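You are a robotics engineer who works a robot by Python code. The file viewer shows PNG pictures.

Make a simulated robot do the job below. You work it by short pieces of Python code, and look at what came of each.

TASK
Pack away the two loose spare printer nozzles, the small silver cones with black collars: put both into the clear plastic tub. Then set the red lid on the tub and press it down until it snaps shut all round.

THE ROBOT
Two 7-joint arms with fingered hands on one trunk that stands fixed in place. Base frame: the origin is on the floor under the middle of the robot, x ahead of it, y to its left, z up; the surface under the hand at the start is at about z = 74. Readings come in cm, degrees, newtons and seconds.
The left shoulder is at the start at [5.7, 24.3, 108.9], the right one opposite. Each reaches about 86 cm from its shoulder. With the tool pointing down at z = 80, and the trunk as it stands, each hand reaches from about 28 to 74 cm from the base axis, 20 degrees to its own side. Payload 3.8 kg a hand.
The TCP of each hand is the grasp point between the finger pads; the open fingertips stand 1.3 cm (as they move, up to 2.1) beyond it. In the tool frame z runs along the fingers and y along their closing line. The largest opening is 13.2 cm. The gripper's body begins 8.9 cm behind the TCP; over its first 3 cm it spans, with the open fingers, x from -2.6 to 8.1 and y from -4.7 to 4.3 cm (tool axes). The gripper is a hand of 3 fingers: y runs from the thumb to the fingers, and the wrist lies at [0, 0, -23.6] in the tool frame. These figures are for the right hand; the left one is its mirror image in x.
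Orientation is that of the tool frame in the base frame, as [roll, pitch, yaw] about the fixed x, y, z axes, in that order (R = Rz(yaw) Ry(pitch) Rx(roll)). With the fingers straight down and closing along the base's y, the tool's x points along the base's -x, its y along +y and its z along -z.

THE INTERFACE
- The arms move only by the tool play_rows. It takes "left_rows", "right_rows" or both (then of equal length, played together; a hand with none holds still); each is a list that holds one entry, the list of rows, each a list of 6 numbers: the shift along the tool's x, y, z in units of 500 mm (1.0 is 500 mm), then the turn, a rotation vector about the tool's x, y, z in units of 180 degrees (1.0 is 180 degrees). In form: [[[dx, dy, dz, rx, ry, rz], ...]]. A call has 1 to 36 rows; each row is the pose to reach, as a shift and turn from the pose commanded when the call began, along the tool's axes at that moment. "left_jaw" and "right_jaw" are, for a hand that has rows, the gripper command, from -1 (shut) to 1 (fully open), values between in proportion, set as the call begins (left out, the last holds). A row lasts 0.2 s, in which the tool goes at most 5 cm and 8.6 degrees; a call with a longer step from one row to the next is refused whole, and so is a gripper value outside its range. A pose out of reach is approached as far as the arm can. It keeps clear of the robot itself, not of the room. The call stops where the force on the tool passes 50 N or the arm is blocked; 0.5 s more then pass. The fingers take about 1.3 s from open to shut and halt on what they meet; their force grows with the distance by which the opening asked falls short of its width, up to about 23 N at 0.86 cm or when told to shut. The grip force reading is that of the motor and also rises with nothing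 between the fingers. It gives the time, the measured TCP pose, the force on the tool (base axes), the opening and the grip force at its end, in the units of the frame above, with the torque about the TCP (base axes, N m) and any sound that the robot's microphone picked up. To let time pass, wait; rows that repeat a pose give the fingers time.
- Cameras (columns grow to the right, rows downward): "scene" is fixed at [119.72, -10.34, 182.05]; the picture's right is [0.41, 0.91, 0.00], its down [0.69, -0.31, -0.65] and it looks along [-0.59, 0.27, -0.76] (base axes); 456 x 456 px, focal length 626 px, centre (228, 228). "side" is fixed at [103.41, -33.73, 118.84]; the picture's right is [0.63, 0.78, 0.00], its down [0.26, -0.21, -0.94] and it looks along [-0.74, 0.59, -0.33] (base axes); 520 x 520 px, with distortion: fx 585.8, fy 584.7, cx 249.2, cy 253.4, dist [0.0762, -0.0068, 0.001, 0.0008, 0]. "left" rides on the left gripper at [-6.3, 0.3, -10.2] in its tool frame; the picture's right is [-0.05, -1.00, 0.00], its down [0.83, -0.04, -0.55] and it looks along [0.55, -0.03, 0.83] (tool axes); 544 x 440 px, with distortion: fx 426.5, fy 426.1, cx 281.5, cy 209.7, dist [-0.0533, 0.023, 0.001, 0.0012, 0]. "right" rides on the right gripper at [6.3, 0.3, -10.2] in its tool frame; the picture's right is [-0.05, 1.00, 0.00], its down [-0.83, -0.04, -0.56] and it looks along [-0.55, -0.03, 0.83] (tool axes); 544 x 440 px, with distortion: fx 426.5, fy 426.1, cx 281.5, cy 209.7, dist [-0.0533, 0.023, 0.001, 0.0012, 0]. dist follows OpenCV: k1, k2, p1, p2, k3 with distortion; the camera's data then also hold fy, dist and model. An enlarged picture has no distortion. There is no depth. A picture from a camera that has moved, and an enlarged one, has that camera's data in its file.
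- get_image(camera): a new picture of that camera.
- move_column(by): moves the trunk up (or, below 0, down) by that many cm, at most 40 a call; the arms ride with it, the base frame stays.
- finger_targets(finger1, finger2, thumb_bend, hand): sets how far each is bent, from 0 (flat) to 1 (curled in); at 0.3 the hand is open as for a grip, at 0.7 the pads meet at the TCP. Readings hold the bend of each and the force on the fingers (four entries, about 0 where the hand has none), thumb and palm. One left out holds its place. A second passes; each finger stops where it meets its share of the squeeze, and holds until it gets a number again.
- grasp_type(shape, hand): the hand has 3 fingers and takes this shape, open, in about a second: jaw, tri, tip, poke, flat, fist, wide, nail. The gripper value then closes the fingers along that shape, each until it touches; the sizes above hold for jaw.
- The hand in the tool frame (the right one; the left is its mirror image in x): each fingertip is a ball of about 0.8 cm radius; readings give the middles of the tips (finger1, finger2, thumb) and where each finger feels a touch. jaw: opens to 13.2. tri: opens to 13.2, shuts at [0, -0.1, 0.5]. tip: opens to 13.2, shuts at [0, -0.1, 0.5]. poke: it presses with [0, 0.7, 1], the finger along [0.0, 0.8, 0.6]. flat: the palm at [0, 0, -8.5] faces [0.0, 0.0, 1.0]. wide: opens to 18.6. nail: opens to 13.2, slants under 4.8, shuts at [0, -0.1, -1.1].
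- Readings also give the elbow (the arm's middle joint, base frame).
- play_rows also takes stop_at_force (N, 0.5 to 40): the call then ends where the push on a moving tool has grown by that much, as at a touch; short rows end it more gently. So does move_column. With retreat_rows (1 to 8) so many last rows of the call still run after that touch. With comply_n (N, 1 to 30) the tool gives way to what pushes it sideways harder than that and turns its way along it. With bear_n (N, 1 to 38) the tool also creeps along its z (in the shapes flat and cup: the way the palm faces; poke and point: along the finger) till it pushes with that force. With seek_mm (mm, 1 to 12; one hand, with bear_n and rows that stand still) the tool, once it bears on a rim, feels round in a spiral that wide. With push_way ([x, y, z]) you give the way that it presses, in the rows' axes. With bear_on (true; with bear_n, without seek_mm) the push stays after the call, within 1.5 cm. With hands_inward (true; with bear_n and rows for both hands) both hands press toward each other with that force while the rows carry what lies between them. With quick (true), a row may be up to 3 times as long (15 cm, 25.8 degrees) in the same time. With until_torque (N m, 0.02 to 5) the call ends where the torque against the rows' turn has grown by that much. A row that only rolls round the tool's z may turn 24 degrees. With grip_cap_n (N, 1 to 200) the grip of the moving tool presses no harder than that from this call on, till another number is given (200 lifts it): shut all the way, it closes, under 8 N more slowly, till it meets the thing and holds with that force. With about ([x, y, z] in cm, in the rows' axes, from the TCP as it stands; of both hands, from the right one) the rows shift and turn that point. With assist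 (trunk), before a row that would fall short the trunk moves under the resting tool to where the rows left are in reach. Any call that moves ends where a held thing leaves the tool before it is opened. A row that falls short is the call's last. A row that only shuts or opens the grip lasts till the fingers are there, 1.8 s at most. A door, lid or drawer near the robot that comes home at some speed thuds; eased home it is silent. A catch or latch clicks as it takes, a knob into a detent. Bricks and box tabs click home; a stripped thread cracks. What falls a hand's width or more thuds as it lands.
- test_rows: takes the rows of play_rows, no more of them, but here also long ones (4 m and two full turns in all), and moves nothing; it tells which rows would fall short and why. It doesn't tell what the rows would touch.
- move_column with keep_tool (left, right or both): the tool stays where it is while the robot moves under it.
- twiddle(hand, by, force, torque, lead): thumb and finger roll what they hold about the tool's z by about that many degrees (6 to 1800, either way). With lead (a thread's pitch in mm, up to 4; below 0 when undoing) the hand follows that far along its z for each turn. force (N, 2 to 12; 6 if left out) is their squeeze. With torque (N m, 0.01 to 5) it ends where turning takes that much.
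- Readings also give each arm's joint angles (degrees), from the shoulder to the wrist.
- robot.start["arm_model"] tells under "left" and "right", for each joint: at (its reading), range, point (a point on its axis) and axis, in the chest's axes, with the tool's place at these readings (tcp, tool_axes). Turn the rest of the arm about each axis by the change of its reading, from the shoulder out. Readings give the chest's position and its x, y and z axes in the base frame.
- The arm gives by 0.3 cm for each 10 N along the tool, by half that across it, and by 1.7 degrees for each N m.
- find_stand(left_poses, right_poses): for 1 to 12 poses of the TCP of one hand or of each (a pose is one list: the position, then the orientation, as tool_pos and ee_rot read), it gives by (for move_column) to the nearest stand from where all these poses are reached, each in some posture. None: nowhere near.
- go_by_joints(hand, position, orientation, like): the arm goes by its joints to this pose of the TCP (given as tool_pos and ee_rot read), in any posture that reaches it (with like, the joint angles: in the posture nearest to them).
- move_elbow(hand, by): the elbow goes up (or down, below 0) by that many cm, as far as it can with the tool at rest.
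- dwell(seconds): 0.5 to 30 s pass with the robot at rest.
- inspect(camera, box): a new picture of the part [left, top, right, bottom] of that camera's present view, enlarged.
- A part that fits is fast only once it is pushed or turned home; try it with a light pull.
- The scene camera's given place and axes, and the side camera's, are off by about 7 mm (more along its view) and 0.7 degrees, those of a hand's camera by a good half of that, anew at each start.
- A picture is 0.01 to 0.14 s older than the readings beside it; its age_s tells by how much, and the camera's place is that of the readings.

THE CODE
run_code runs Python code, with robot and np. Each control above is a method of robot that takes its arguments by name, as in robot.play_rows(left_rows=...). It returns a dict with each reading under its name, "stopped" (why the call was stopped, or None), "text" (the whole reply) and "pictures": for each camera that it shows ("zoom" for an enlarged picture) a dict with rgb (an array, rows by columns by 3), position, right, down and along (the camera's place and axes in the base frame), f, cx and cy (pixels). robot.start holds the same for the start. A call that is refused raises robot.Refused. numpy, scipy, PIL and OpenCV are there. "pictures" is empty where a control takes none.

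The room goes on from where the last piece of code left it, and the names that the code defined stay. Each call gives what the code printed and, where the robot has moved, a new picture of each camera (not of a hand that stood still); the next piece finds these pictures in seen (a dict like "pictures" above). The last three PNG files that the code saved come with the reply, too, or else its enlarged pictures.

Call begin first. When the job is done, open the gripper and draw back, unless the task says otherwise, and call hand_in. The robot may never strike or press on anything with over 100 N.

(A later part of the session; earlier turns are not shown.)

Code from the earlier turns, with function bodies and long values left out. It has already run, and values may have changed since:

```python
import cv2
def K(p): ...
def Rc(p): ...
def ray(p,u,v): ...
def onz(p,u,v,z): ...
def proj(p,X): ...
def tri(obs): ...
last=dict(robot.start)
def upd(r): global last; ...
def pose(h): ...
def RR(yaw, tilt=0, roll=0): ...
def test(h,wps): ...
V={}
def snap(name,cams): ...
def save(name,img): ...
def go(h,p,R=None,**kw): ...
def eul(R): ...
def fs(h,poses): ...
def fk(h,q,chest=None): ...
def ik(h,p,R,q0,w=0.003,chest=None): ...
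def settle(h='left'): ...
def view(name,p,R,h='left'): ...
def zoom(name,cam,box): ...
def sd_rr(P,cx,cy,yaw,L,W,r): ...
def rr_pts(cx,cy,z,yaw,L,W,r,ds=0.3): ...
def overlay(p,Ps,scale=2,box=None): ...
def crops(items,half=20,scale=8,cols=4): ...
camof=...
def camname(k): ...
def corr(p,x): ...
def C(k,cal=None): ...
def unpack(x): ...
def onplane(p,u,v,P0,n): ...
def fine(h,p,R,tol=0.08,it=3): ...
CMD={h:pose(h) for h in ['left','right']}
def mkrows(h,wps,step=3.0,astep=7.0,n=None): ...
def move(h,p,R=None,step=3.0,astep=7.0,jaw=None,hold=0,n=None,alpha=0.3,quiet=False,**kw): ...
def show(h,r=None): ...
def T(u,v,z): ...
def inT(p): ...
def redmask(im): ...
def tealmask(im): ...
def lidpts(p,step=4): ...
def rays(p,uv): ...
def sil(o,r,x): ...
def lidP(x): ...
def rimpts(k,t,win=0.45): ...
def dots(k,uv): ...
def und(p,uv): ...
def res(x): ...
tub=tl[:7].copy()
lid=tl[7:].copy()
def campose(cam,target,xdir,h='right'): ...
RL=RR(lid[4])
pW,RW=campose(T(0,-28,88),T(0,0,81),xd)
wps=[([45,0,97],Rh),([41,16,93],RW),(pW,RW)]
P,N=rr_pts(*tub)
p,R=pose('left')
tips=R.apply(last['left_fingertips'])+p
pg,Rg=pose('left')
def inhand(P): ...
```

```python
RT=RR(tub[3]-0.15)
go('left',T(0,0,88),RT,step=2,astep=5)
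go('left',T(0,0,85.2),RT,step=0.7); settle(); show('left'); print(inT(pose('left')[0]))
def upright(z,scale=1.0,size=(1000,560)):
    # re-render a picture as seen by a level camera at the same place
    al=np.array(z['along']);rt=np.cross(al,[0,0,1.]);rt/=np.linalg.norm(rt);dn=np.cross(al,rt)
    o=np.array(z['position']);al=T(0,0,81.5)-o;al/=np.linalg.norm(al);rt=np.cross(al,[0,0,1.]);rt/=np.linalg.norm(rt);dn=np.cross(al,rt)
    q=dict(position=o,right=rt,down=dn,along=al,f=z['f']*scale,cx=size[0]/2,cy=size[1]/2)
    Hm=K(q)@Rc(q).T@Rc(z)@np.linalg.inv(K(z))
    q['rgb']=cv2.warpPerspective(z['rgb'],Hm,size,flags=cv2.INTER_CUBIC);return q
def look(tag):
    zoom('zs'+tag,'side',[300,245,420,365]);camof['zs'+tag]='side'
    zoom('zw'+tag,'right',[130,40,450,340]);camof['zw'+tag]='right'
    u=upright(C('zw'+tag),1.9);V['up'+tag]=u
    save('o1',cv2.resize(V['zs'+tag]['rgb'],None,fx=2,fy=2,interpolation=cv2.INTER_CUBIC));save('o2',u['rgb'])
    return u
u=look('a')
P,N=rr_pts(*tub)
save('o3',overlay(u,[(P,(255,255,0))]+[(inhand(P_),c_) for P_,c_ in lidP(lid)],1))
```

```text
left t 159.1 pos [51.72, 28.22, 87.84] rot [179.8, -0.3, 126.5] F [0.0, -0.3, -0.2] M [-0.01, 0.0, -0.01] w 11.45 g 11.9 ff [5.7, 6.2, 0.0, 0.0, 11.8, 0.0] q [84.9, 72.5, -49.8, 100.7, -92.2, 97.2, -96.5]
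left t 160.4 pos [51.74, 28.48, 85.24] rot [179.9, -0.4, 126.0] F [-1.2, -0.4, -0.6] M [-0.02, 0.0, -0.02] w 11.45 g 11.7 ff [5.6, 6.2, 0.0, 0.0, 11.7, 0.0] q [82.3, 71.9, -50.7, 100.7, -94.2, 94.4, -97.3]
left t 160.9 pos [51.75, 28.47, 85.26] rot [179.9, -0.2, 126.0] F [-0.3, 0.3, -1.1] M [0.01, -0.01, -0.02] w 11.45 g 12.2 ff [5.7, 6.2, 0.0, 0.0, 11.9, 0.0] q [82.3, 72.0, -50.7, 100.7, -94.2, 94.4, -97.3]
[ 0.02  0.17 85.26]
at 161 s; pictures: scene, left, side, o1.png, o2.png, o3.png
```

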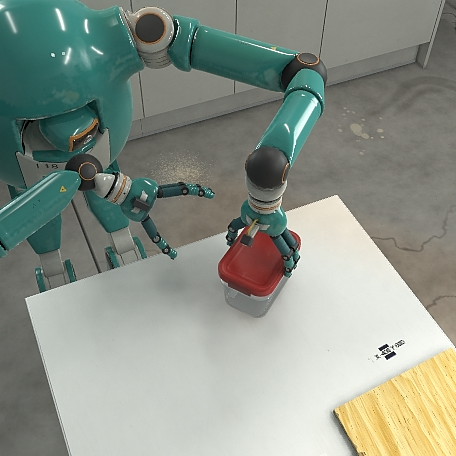

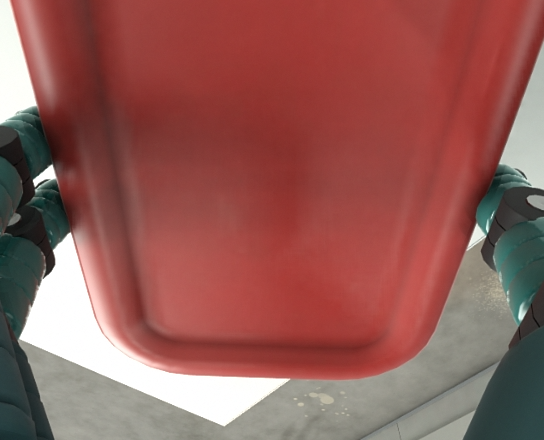

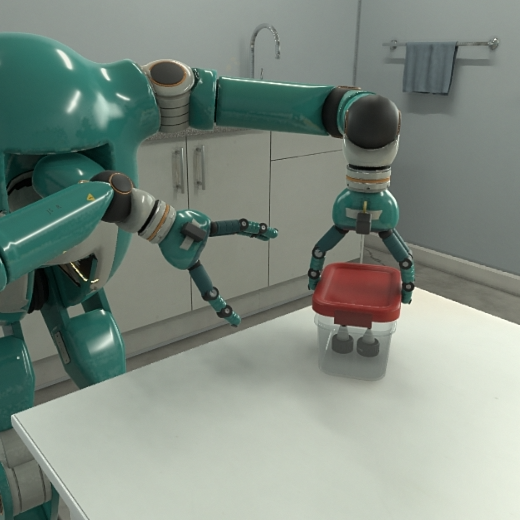

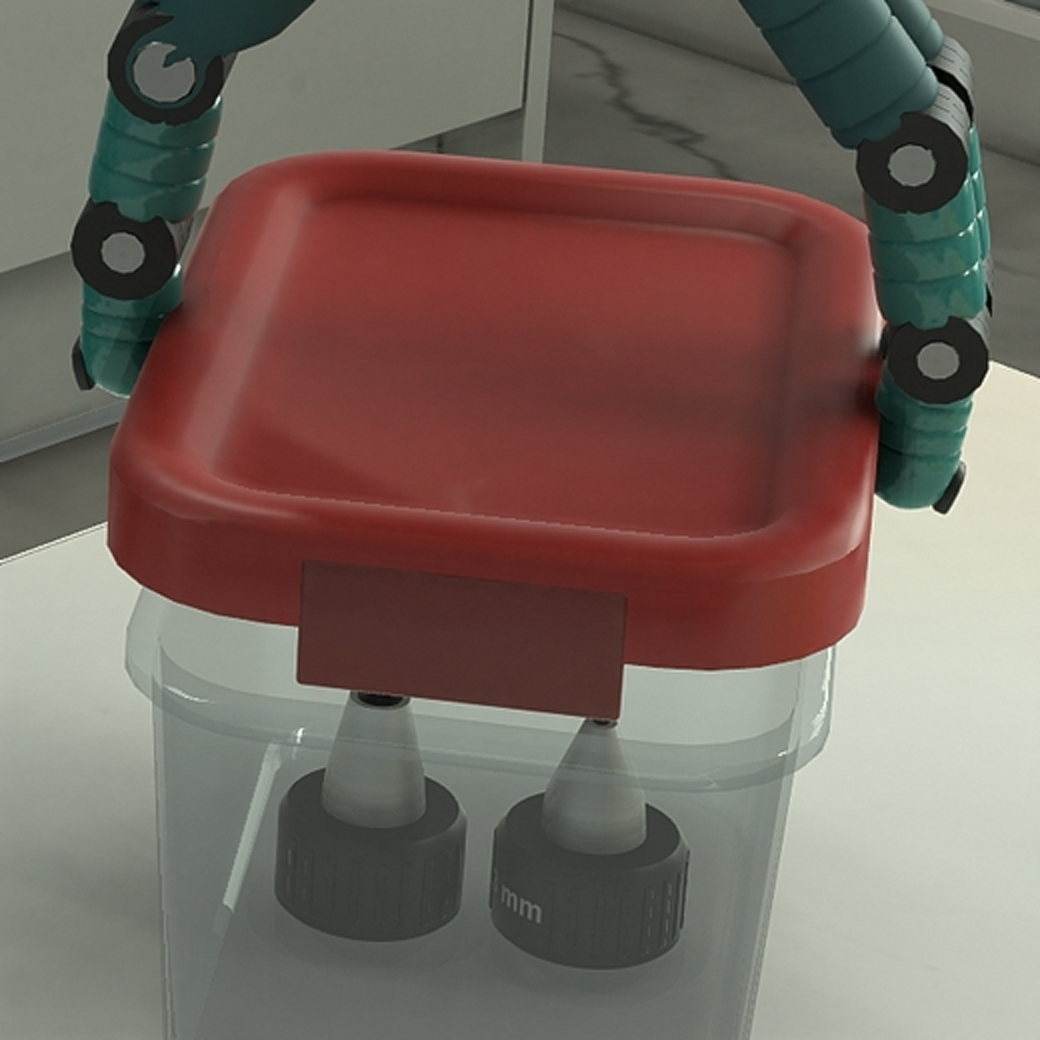

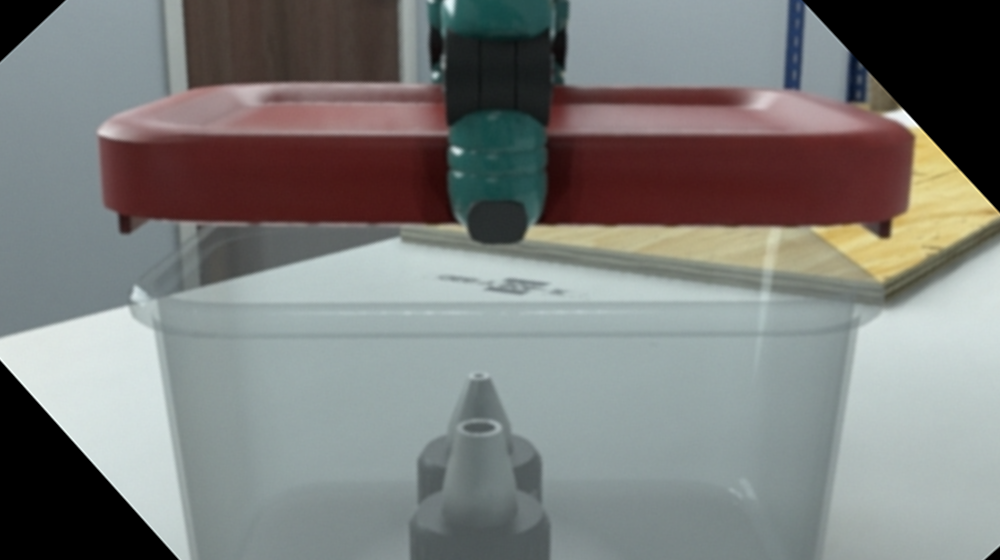

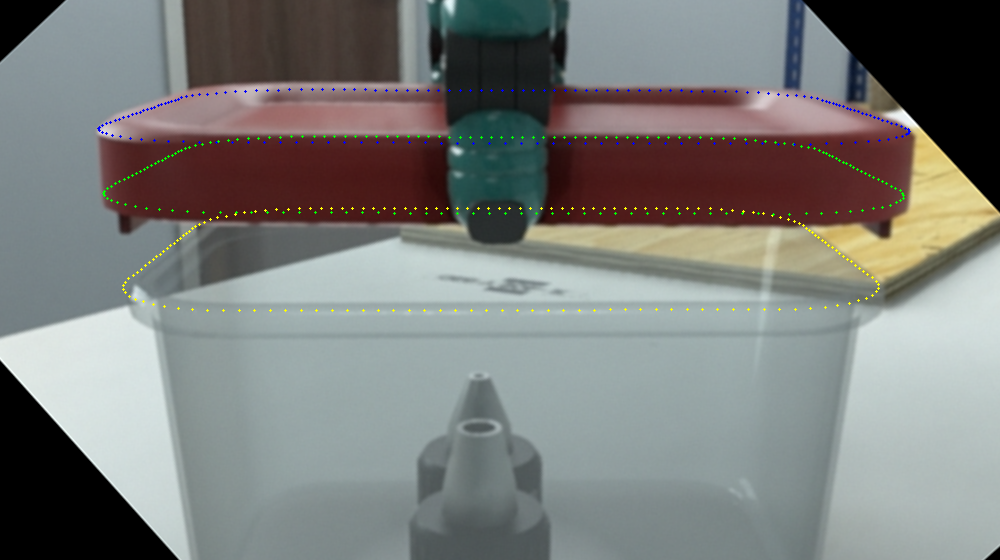

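```python
RT=RR(tub[3]-0.1)
move('left',T(0,0.08,83.85),RT,step=0.15,stop_at_force=2.5,hold=2); print(inT(pose('left')[0]))
u=look('b')
```

```text
left t 163.7 pos [51.69, 28.36, 83.64] rot [179.9, -0.2, 126.0] F [-0.7, -0.9, -1.6] M [-0.02, 0.0, 0.04] w 11.45 g 12.1 ff [5.6, 6.2, 0.0, 0.1, 11.8, 0.0] q [81.0, 71.4, -51.3, 100.6, -95.5, 92.9, -97.3]
[-0.03  0.06 83.64]
at 164 s; pictures: scene, left, side, zwb.png, o1.png, o2.png
```

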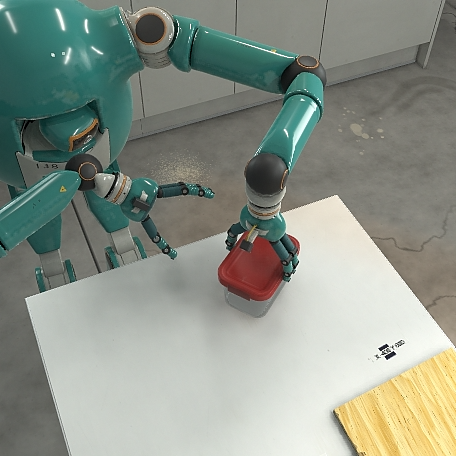

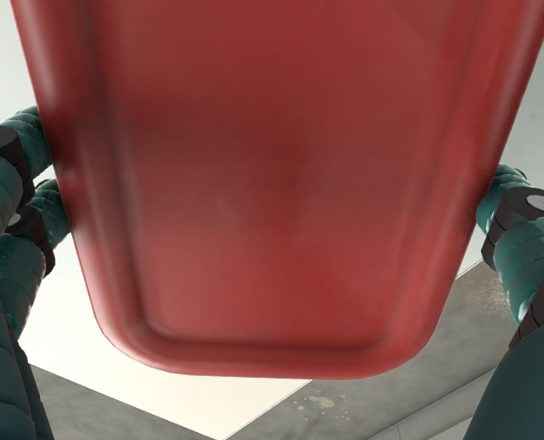

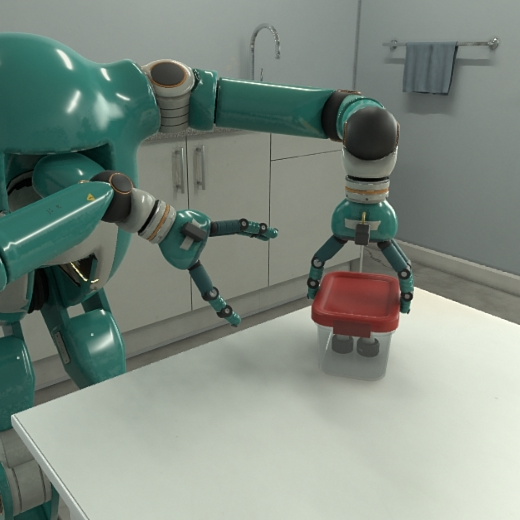

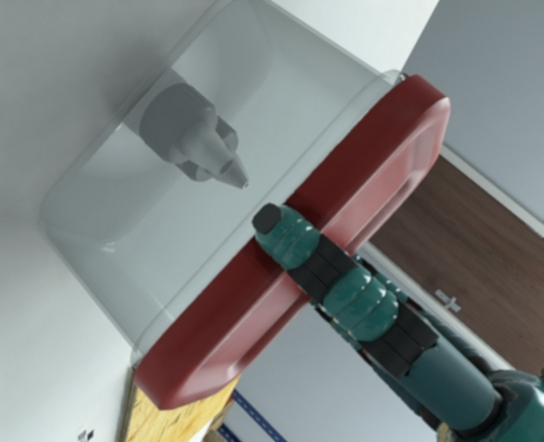

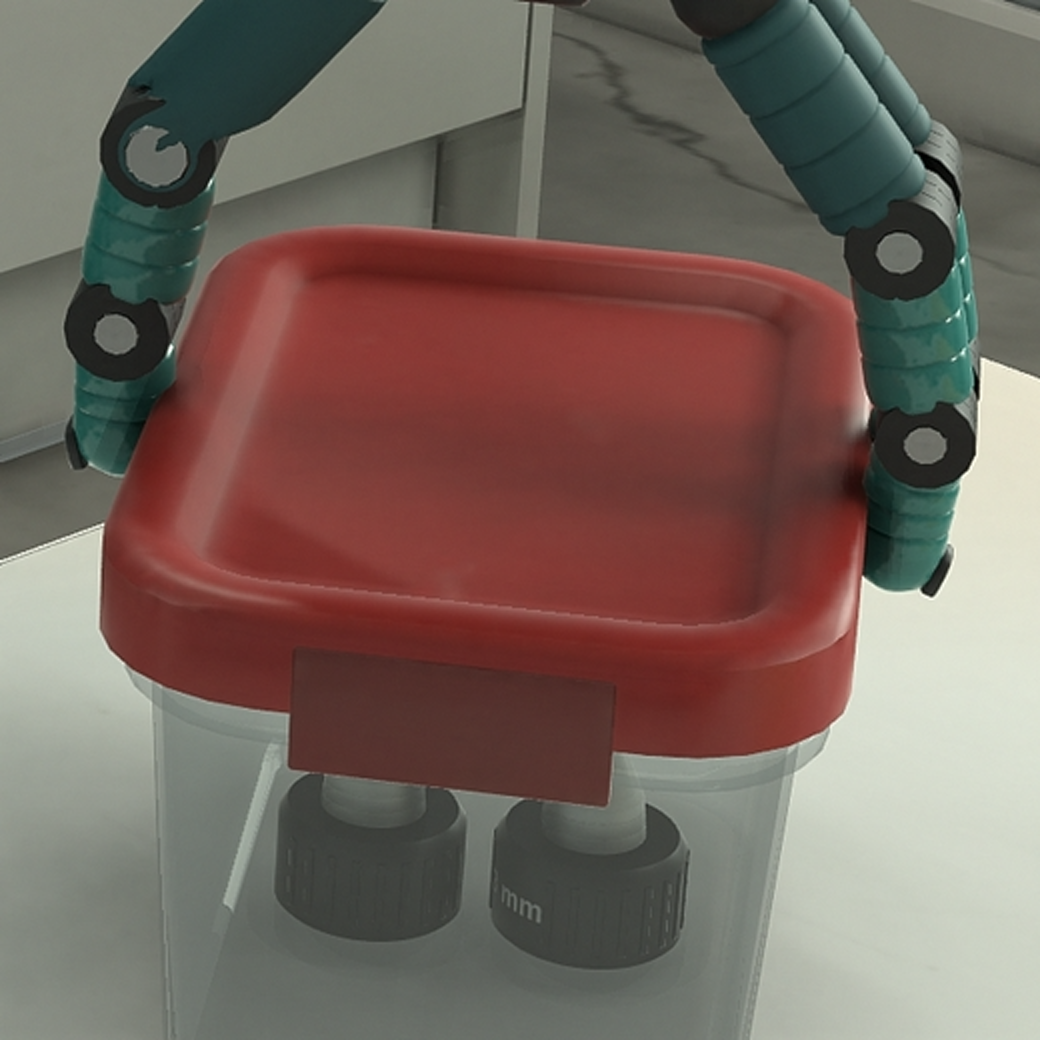

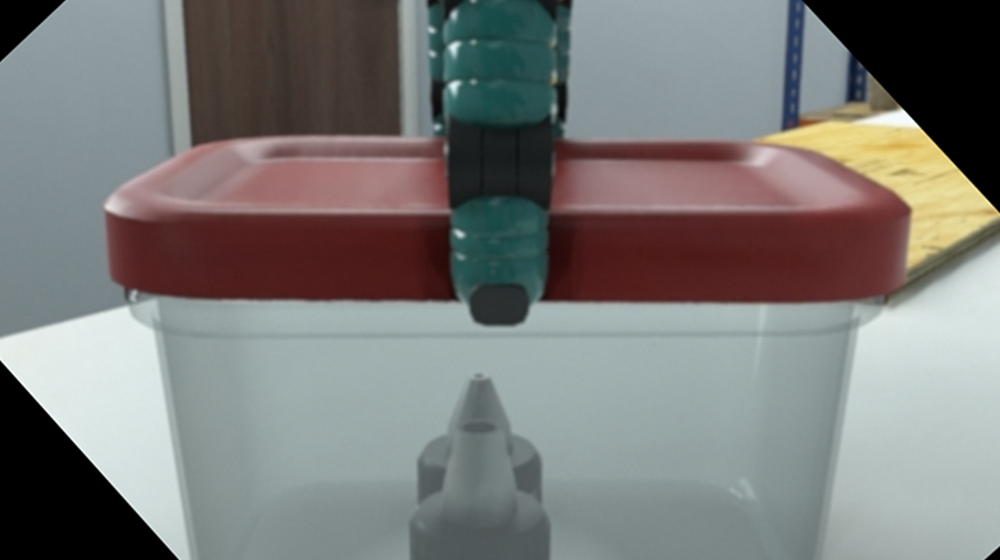

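```python
move('left',T(0,0.1,81.8),RT,step=0.1,stop_at_force=4); print(inT(pose('left')[0]))
settle();show('left');print(last['left_fingertips'])
u=look('c')
```

```text
left t 167.8 pos [51.62, 28.42, 82.31] rot [-179.9, 0.1, 125.9] F [0.7, 0.4, 1.5] M [-0.05, 0.1, 0.02] w 11.39 g 12.0 ff [5.6, 6.2, 0.0, 0.0, 11.6, 0.0] q [79.6, 71.1, -51.6, 100.4, -96.4, 91.2, -97.6]
    ["stopped in row 18 (left hand): the force on the tool changed by as much as was asked; the commanded pose now lies on the row's line, as far along as the tool got"]
[ 0.06  0.04 82.31]
left t 168.3 pos [51.62, 28.42, 82.31] rot [-179.9, 0.1, 125.9] F [0.9, 0.3, 0.5] M [0.02, 0.03, -0.04] w 11.39 g 11.8 ff [5.6, 6.2, 0.0, 0.0, 11.5, 0.0] q [79.6, 71.1, -51.7, 100.4, -96.4, 91.2, -97.6]
[[-1.17, 6.56, 0.63], [1.2, 6.47, 0.52], [0.02, -6.68, 0.42]]
at 168 s; pictures: scene, left, side, zwc.png, o1.png, o2.png
```

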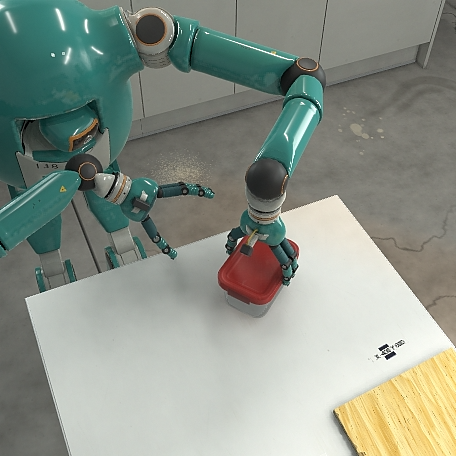

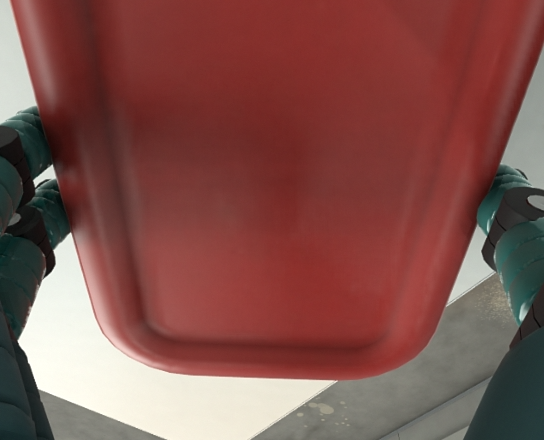

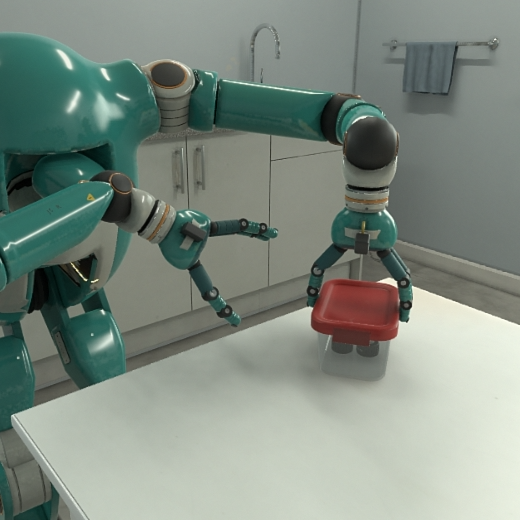

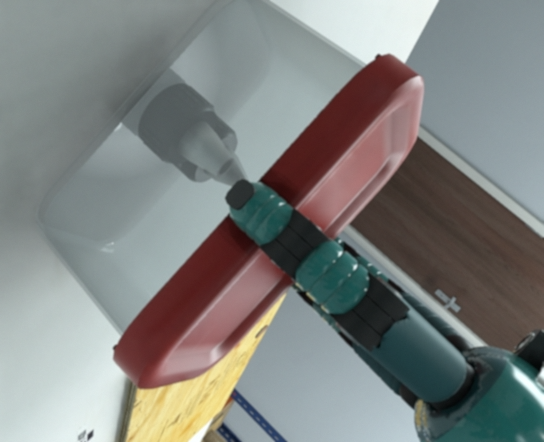

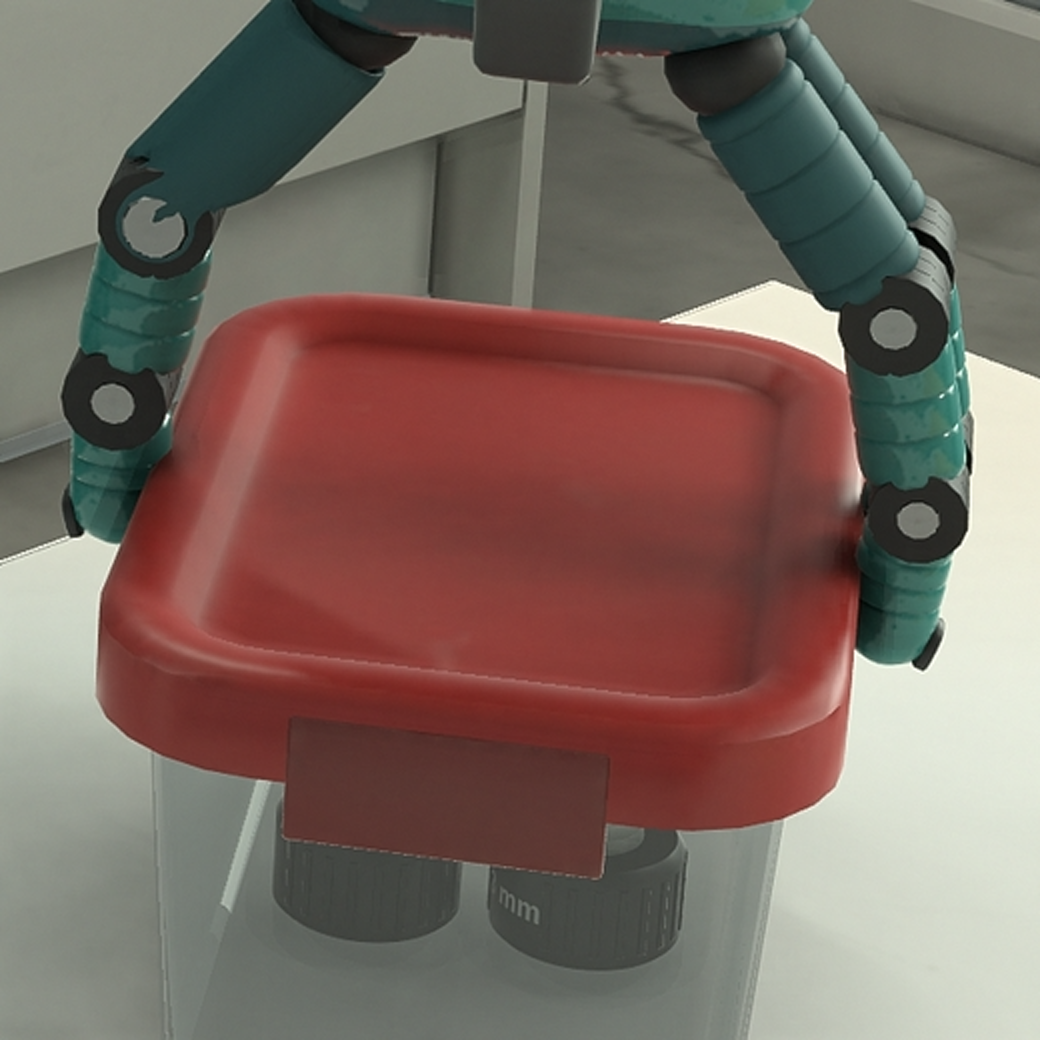

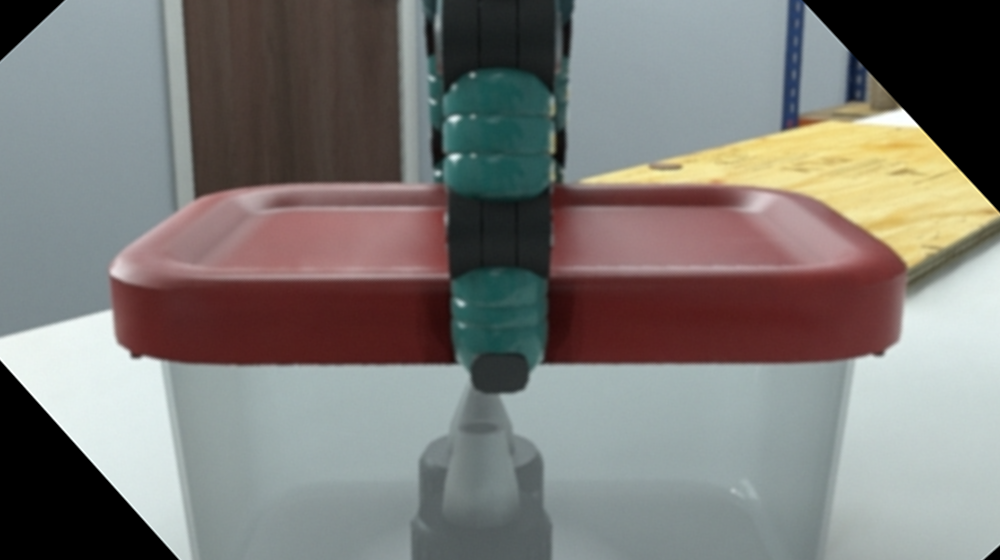

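```python
move('left',CMD['left'][0],n=1,hold=4,jaw=1,grip_cap_n=200)
move('left',T(0,0.05,85),RT,step=0.4,stop_at_force=3)
go('left',T(0,0.05,89),RT,step=1.5); settle()
r=upd(robot.grasp_type(shape='fist',hand='left')); show('left'); print(last['left_fingertips'],last['left_bend'])
u=look('d')
zoom('zf','side',[290,180,450,340])
```

```text
left t 170.3 pos [51.63, 28.42, 82.28] rot [-180.0, 0.1, 125.9] F [0.2, 1.6, 0.2] M [-0.02, 0.02, 0.04] w 13.01 g 0.1 ff [0.1, 0.0, 0.1, 0.0, 0.1, 0.0] q [79.5, 71.1, -51.7, 100.4, -96.5, 91.2, -97.6]
    ['heard: snap']
left t 172.1 pos [51.73, 28.3, 85.03] rot [-179.9, 0.1, 126.4] F [0.2, -0.4, -0.7] M [0.0, -0.02, -0.03] w 13.01 g 0.0 ff [0.0, 0.0, 0.1, 0.1, 0.1, 0.1] q [81.9, 71.9, -50.4, 100.7, -94.2, 94.1, -96.9]
left t 173.1 pos [51.78, 28.47, 89.11] rot [-180.0, 0.1, 126.4] F [0.0, 0.1, 0.0] M [0.01, 0.01, 0.01] w 13.01 g 0.0 ff [0.1, 0.0, 0.1, 0.0, 0.0, 0.0] q [85.5, 72.9, -48.6, 100.6, -91.2, 98.3, -96.6]
left t 175.2 pos [51.78, 28.46, 89.1] rot [-179.9, 0.1, 126.4] F [0.1, -0.8, 0.5] M [0.04, 0.01, 0.01] w 0.0 g 0.0 ff [0.1, 0.0, 0.0, 0.0, 0.1, 0.0] q [85.5, 72.9, -48.7, 100.6, -91.2, 98.3, -96.6]
[[-1.25, -3.52, -7.52], [1.17, -3.52, -7.45], [-0.05, 0.46, -0.29]] [1.0, 1.0, 0.86]
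at 175 s; pictures: scene, left, side, o1.png, o2.png, zf.png
```

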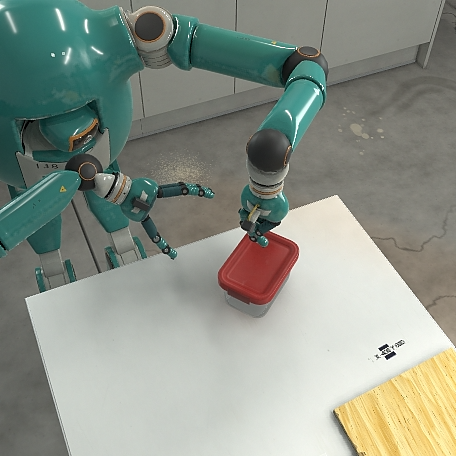

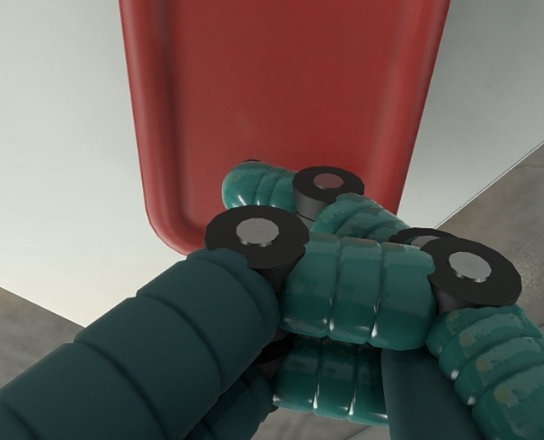

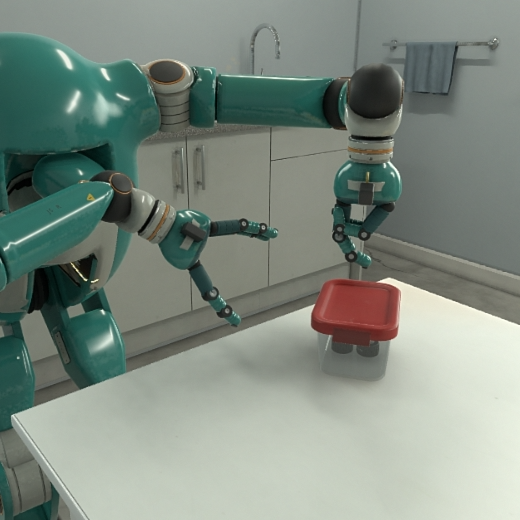

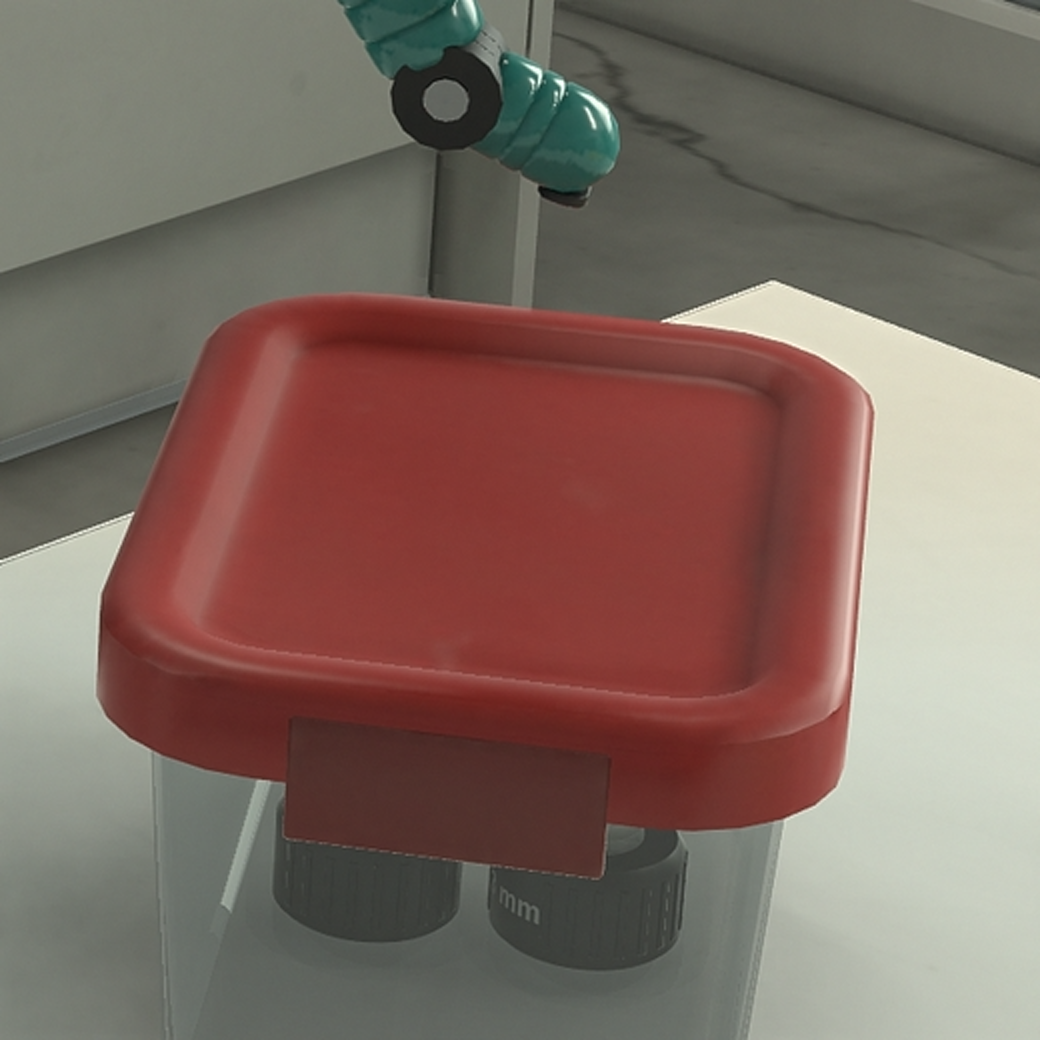

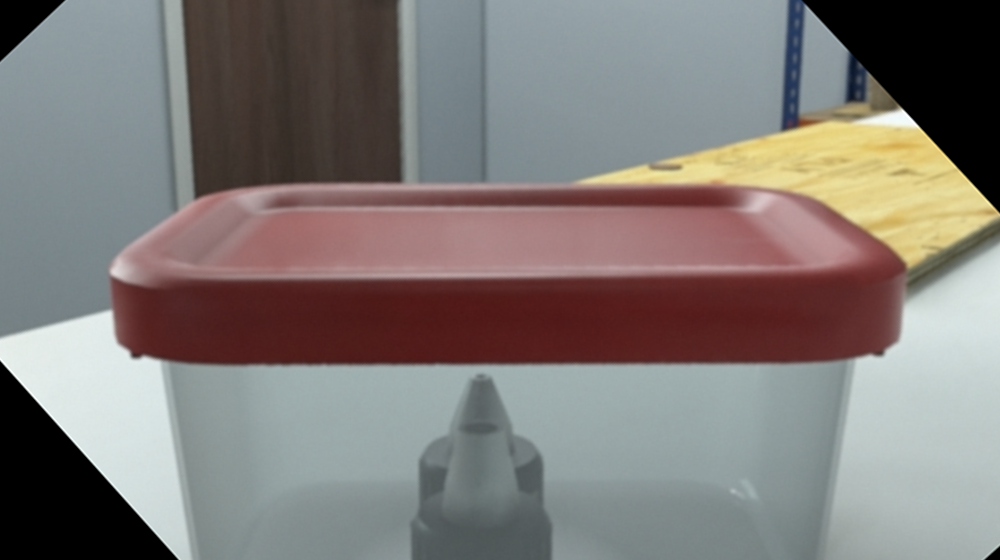

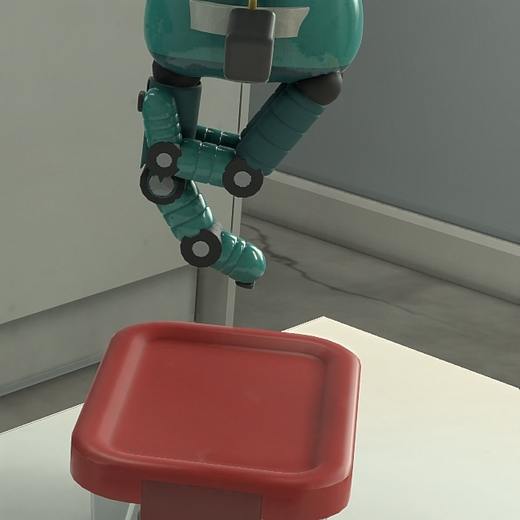

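```python
upd(robot.grasp_type(shape='jaw',hand='left'))
CMD['left']=pose('left')
move('left',T(0,0.05,86),RT,step=1,jaw=-1,hold=6); print(last['left_fingertips'])
move('left',T(0,0.05,82.8),RT,step=0.15,stop_at_force=3); print(inT(pose('left')[0]))
def bear(F,n=8):
    r=upd(robot.play_rows(left_rows=[[[0.]*6]*n],bear_n=F)); CMD['left']=pose('left'); show('left'); print('   in tub',inT(pose('left')[0]),last['left_fingertips'])
bear(12)
bear(24)
u=look('e')
```

```text
left t 178.7 pos [51.66, 28.34, 85.97] rot [-179.8, 0.1, 126.0] F [-0.2, -0.2, 0.5] M [-0.01, 0.02, -0.01] w 5.36 g 0.0 ff [0.1, 0.1, 0.1, 0.0, 0.0, 0.0] q [82.5, 72.2, -49.8, 101.1, -93.6, 95.1, -97.0]
[[-1.14, -4.95, -5.12], [1.21, -4.91, -5.06], [-0.03, -2.62, 1.18]]
left t 181.5 pos [51.68, 28.26, 84.54] rot [-179.7, 0.1, 126.0] F [-0.2, -0.2, 1.8] M [0.0, 0.06, 0.0] w 5.14 g 23.0 ff [0.0, 0.0, 0.0, 0.0, 1.0, 0.1] q [81.2, 71.9, -50.3, 101.0, -94.6, 93.7, -97.2]
    ["stopped in row 12 (left hand): the force on the tool changed by as much as was asked; the commanded pose now lies on the row's line, as far along as the tool got"]
[-0.11 -0.01 84.54]
left t 183.7 pos [51.48, 28.19, 83.93] rot [-179.7, 0.0, 126.0] F [-1.8, -1.3, 4.8] M [-0.01, 0.06, 0.0] w 0.0 g 22.7 ff [0.0, 0.0, 0.1, 0.1, 4.3, 0.0] q [80.6, 71.5, -50.5, 100.8, -95.0, 93.1, -97.4]
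   in tub [-0.05 -0.21 83.93] [[-1.14, -4.95, -5.12], [1.21, -4.91, -5.06], [0.03, -1.21, 0.26]]
left t 185.5 pos [51.26, 28.06, 82.65] rot [-179.8, 0.5, 126.0] F [-7.2, -2.1, 23.7] M [-0.04, 0.08, 0.02] w 5.06 g 23.2 ff [0.0, 0.0, 0.0, 0.0, 18.7, 0.0] q [79.2, 71.0, -51.0, 101.0, -96.3, 91.4, -97.3]
   in tub [-0.02 -0.46 82.65] [[-1.16, -4.44, -4.28], [1.19, -3.54, -2.31], [-0.06, 0.11, -0.69]]
at 186 s; pictures: scene, left, side, zwe.png, o1.png, o2.png
```

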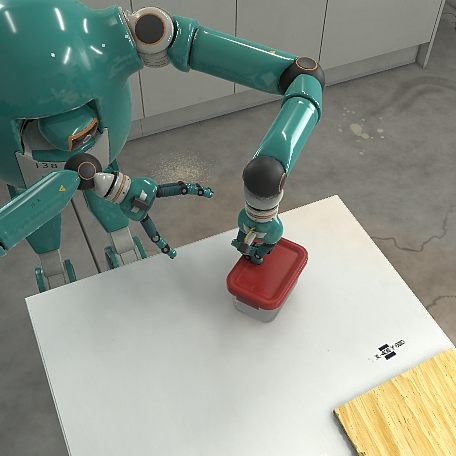

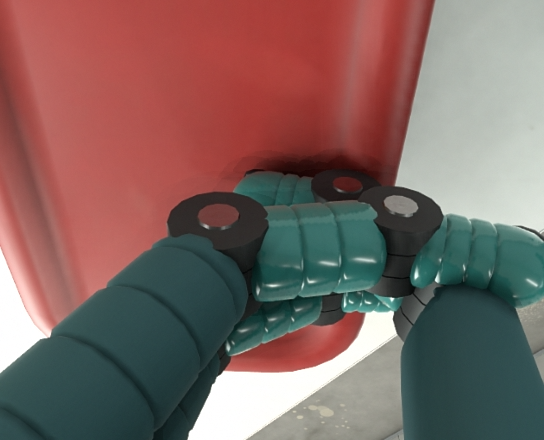

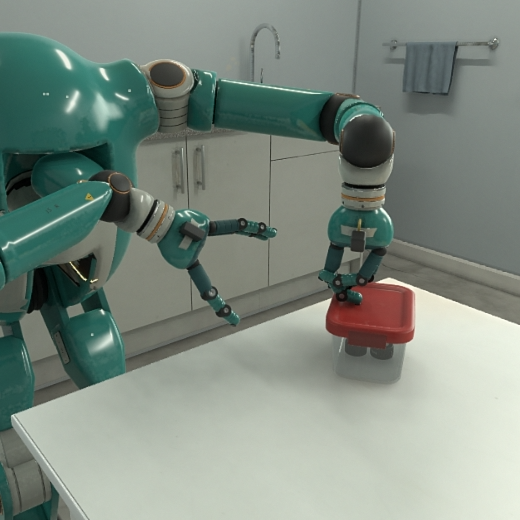

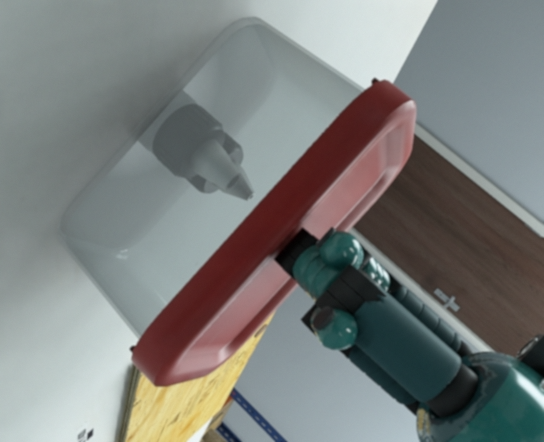

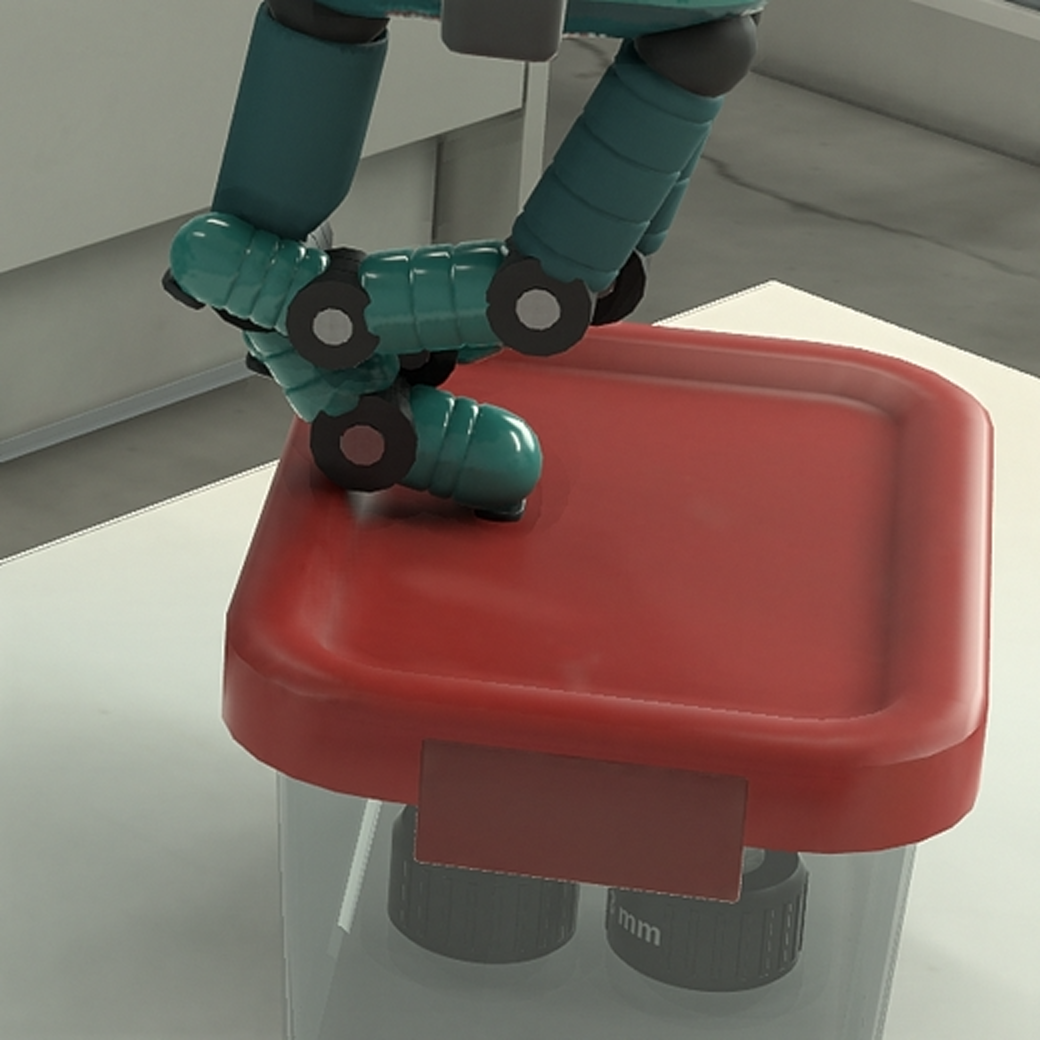

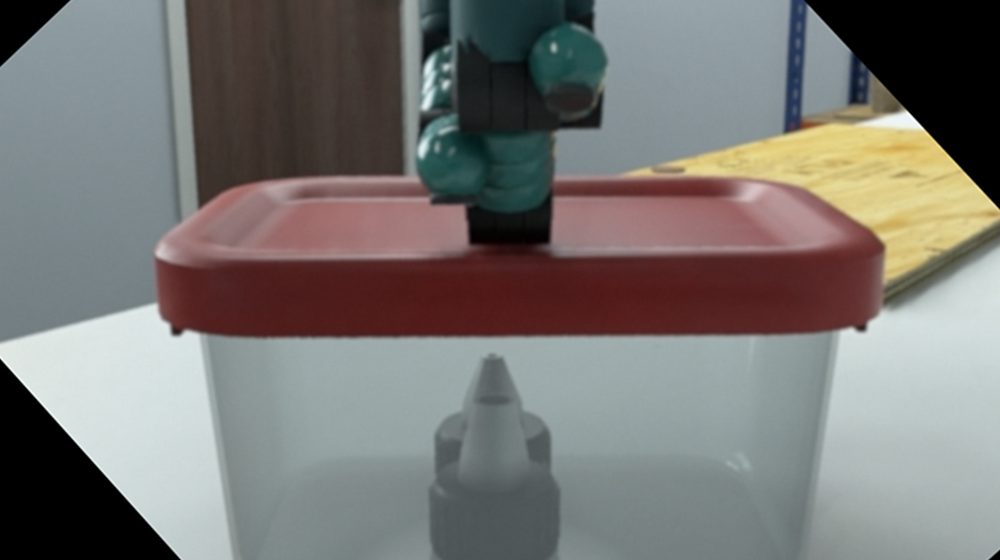

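```python
p,R=pose('left')
move('left',p+[0,0,3.5],RT,step=0.5,hold=1); print(last['left_fingertips'],last['left_bend'])
go('left',T(0,0,93),RT,step=2); print(last['left_fingertips'],last['left_bend'])
r=upd(robot.finger_targets(thumb_bend=0.1,hand='left')); print(last['left_fingertips'],last['left_bend'],last['left_finger forces'])
r=upd(robot.finger_targets(finger1=0.3,finger2=0.3,hand='left')); print(last['left_fingertips'],last['left_bend'],last['left_finger forces'])
settle(); print(last['left_fingertips'],last['left_bend'],last['left_finger forces'])
u=look('f')
zoom('zf','side',[290,140,450,300])
```

```text
left t 189.6 pos [51.56, 28.43, 85.05] rot [179.8, -0.5, 126.5] F [0.5, 0.3, 0.1] M [0.02, 0.03, -0.02] w 0.0 g 22.9 ff [0.1, 0.1, 0.0, 0.1, 0.0, 0.0] q [81.8, 71.7, -50.3, 101.1, -94.7, 94.8, -96.4]
[[-1.19, -4.57, -4.26], [1.22, -3.23, -2.06], [0.01, -0.11, -0.37]] [1.0, 0.91, 0.74]
left t 191.0 pos [51.57, 28.25, 92.98] rot [-179.9, -0.2, 126.0] F [-0.1, 0.0, 0.2] M [-0.02, -0.02, 0.0] w 0.0 g 22.8 ff [0.0, 0.1, 0.1, 0.1, 0.0, 0.0] q [89.3, 73.2, -46.7, 100.1, -88.5, 103.2, -96.5]
[[-1.19, -4.61, -4.22], [1.22, -3.23, -2.06], [0.01, -0.11, -0.37]] [1.0, 0.91, 0.74]
[[-1.24, -3.41, -2.34], [1.11, -3.19, -1.73], [-0.04, -0.6, 0.42]] [0.93, 0.9, 0.76] [0.0, 0.0, 0.1, 0.0, 0.1, 0.1]
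[[-1.23, -3.61, -2.64], [1.19, -3.21, -1.87], [-0.02, -0.93, 0.63]] [0.94, 0.91, 0.76] [0.0, 0.0, 0.0, 0.0, 0.0, 0.0]
[[-1.25, -3.74, -2.56], [1.16, -3.41, -1.86], [-0.02, -0.93, 0.63]] [0.94, 0.91, 0.76] [0.0, 0.1, 0.0, 0.0, 0.1, 0.0]
at 194 s; pictures: scene, left, side, o1.png, o2.png, zf.png
```

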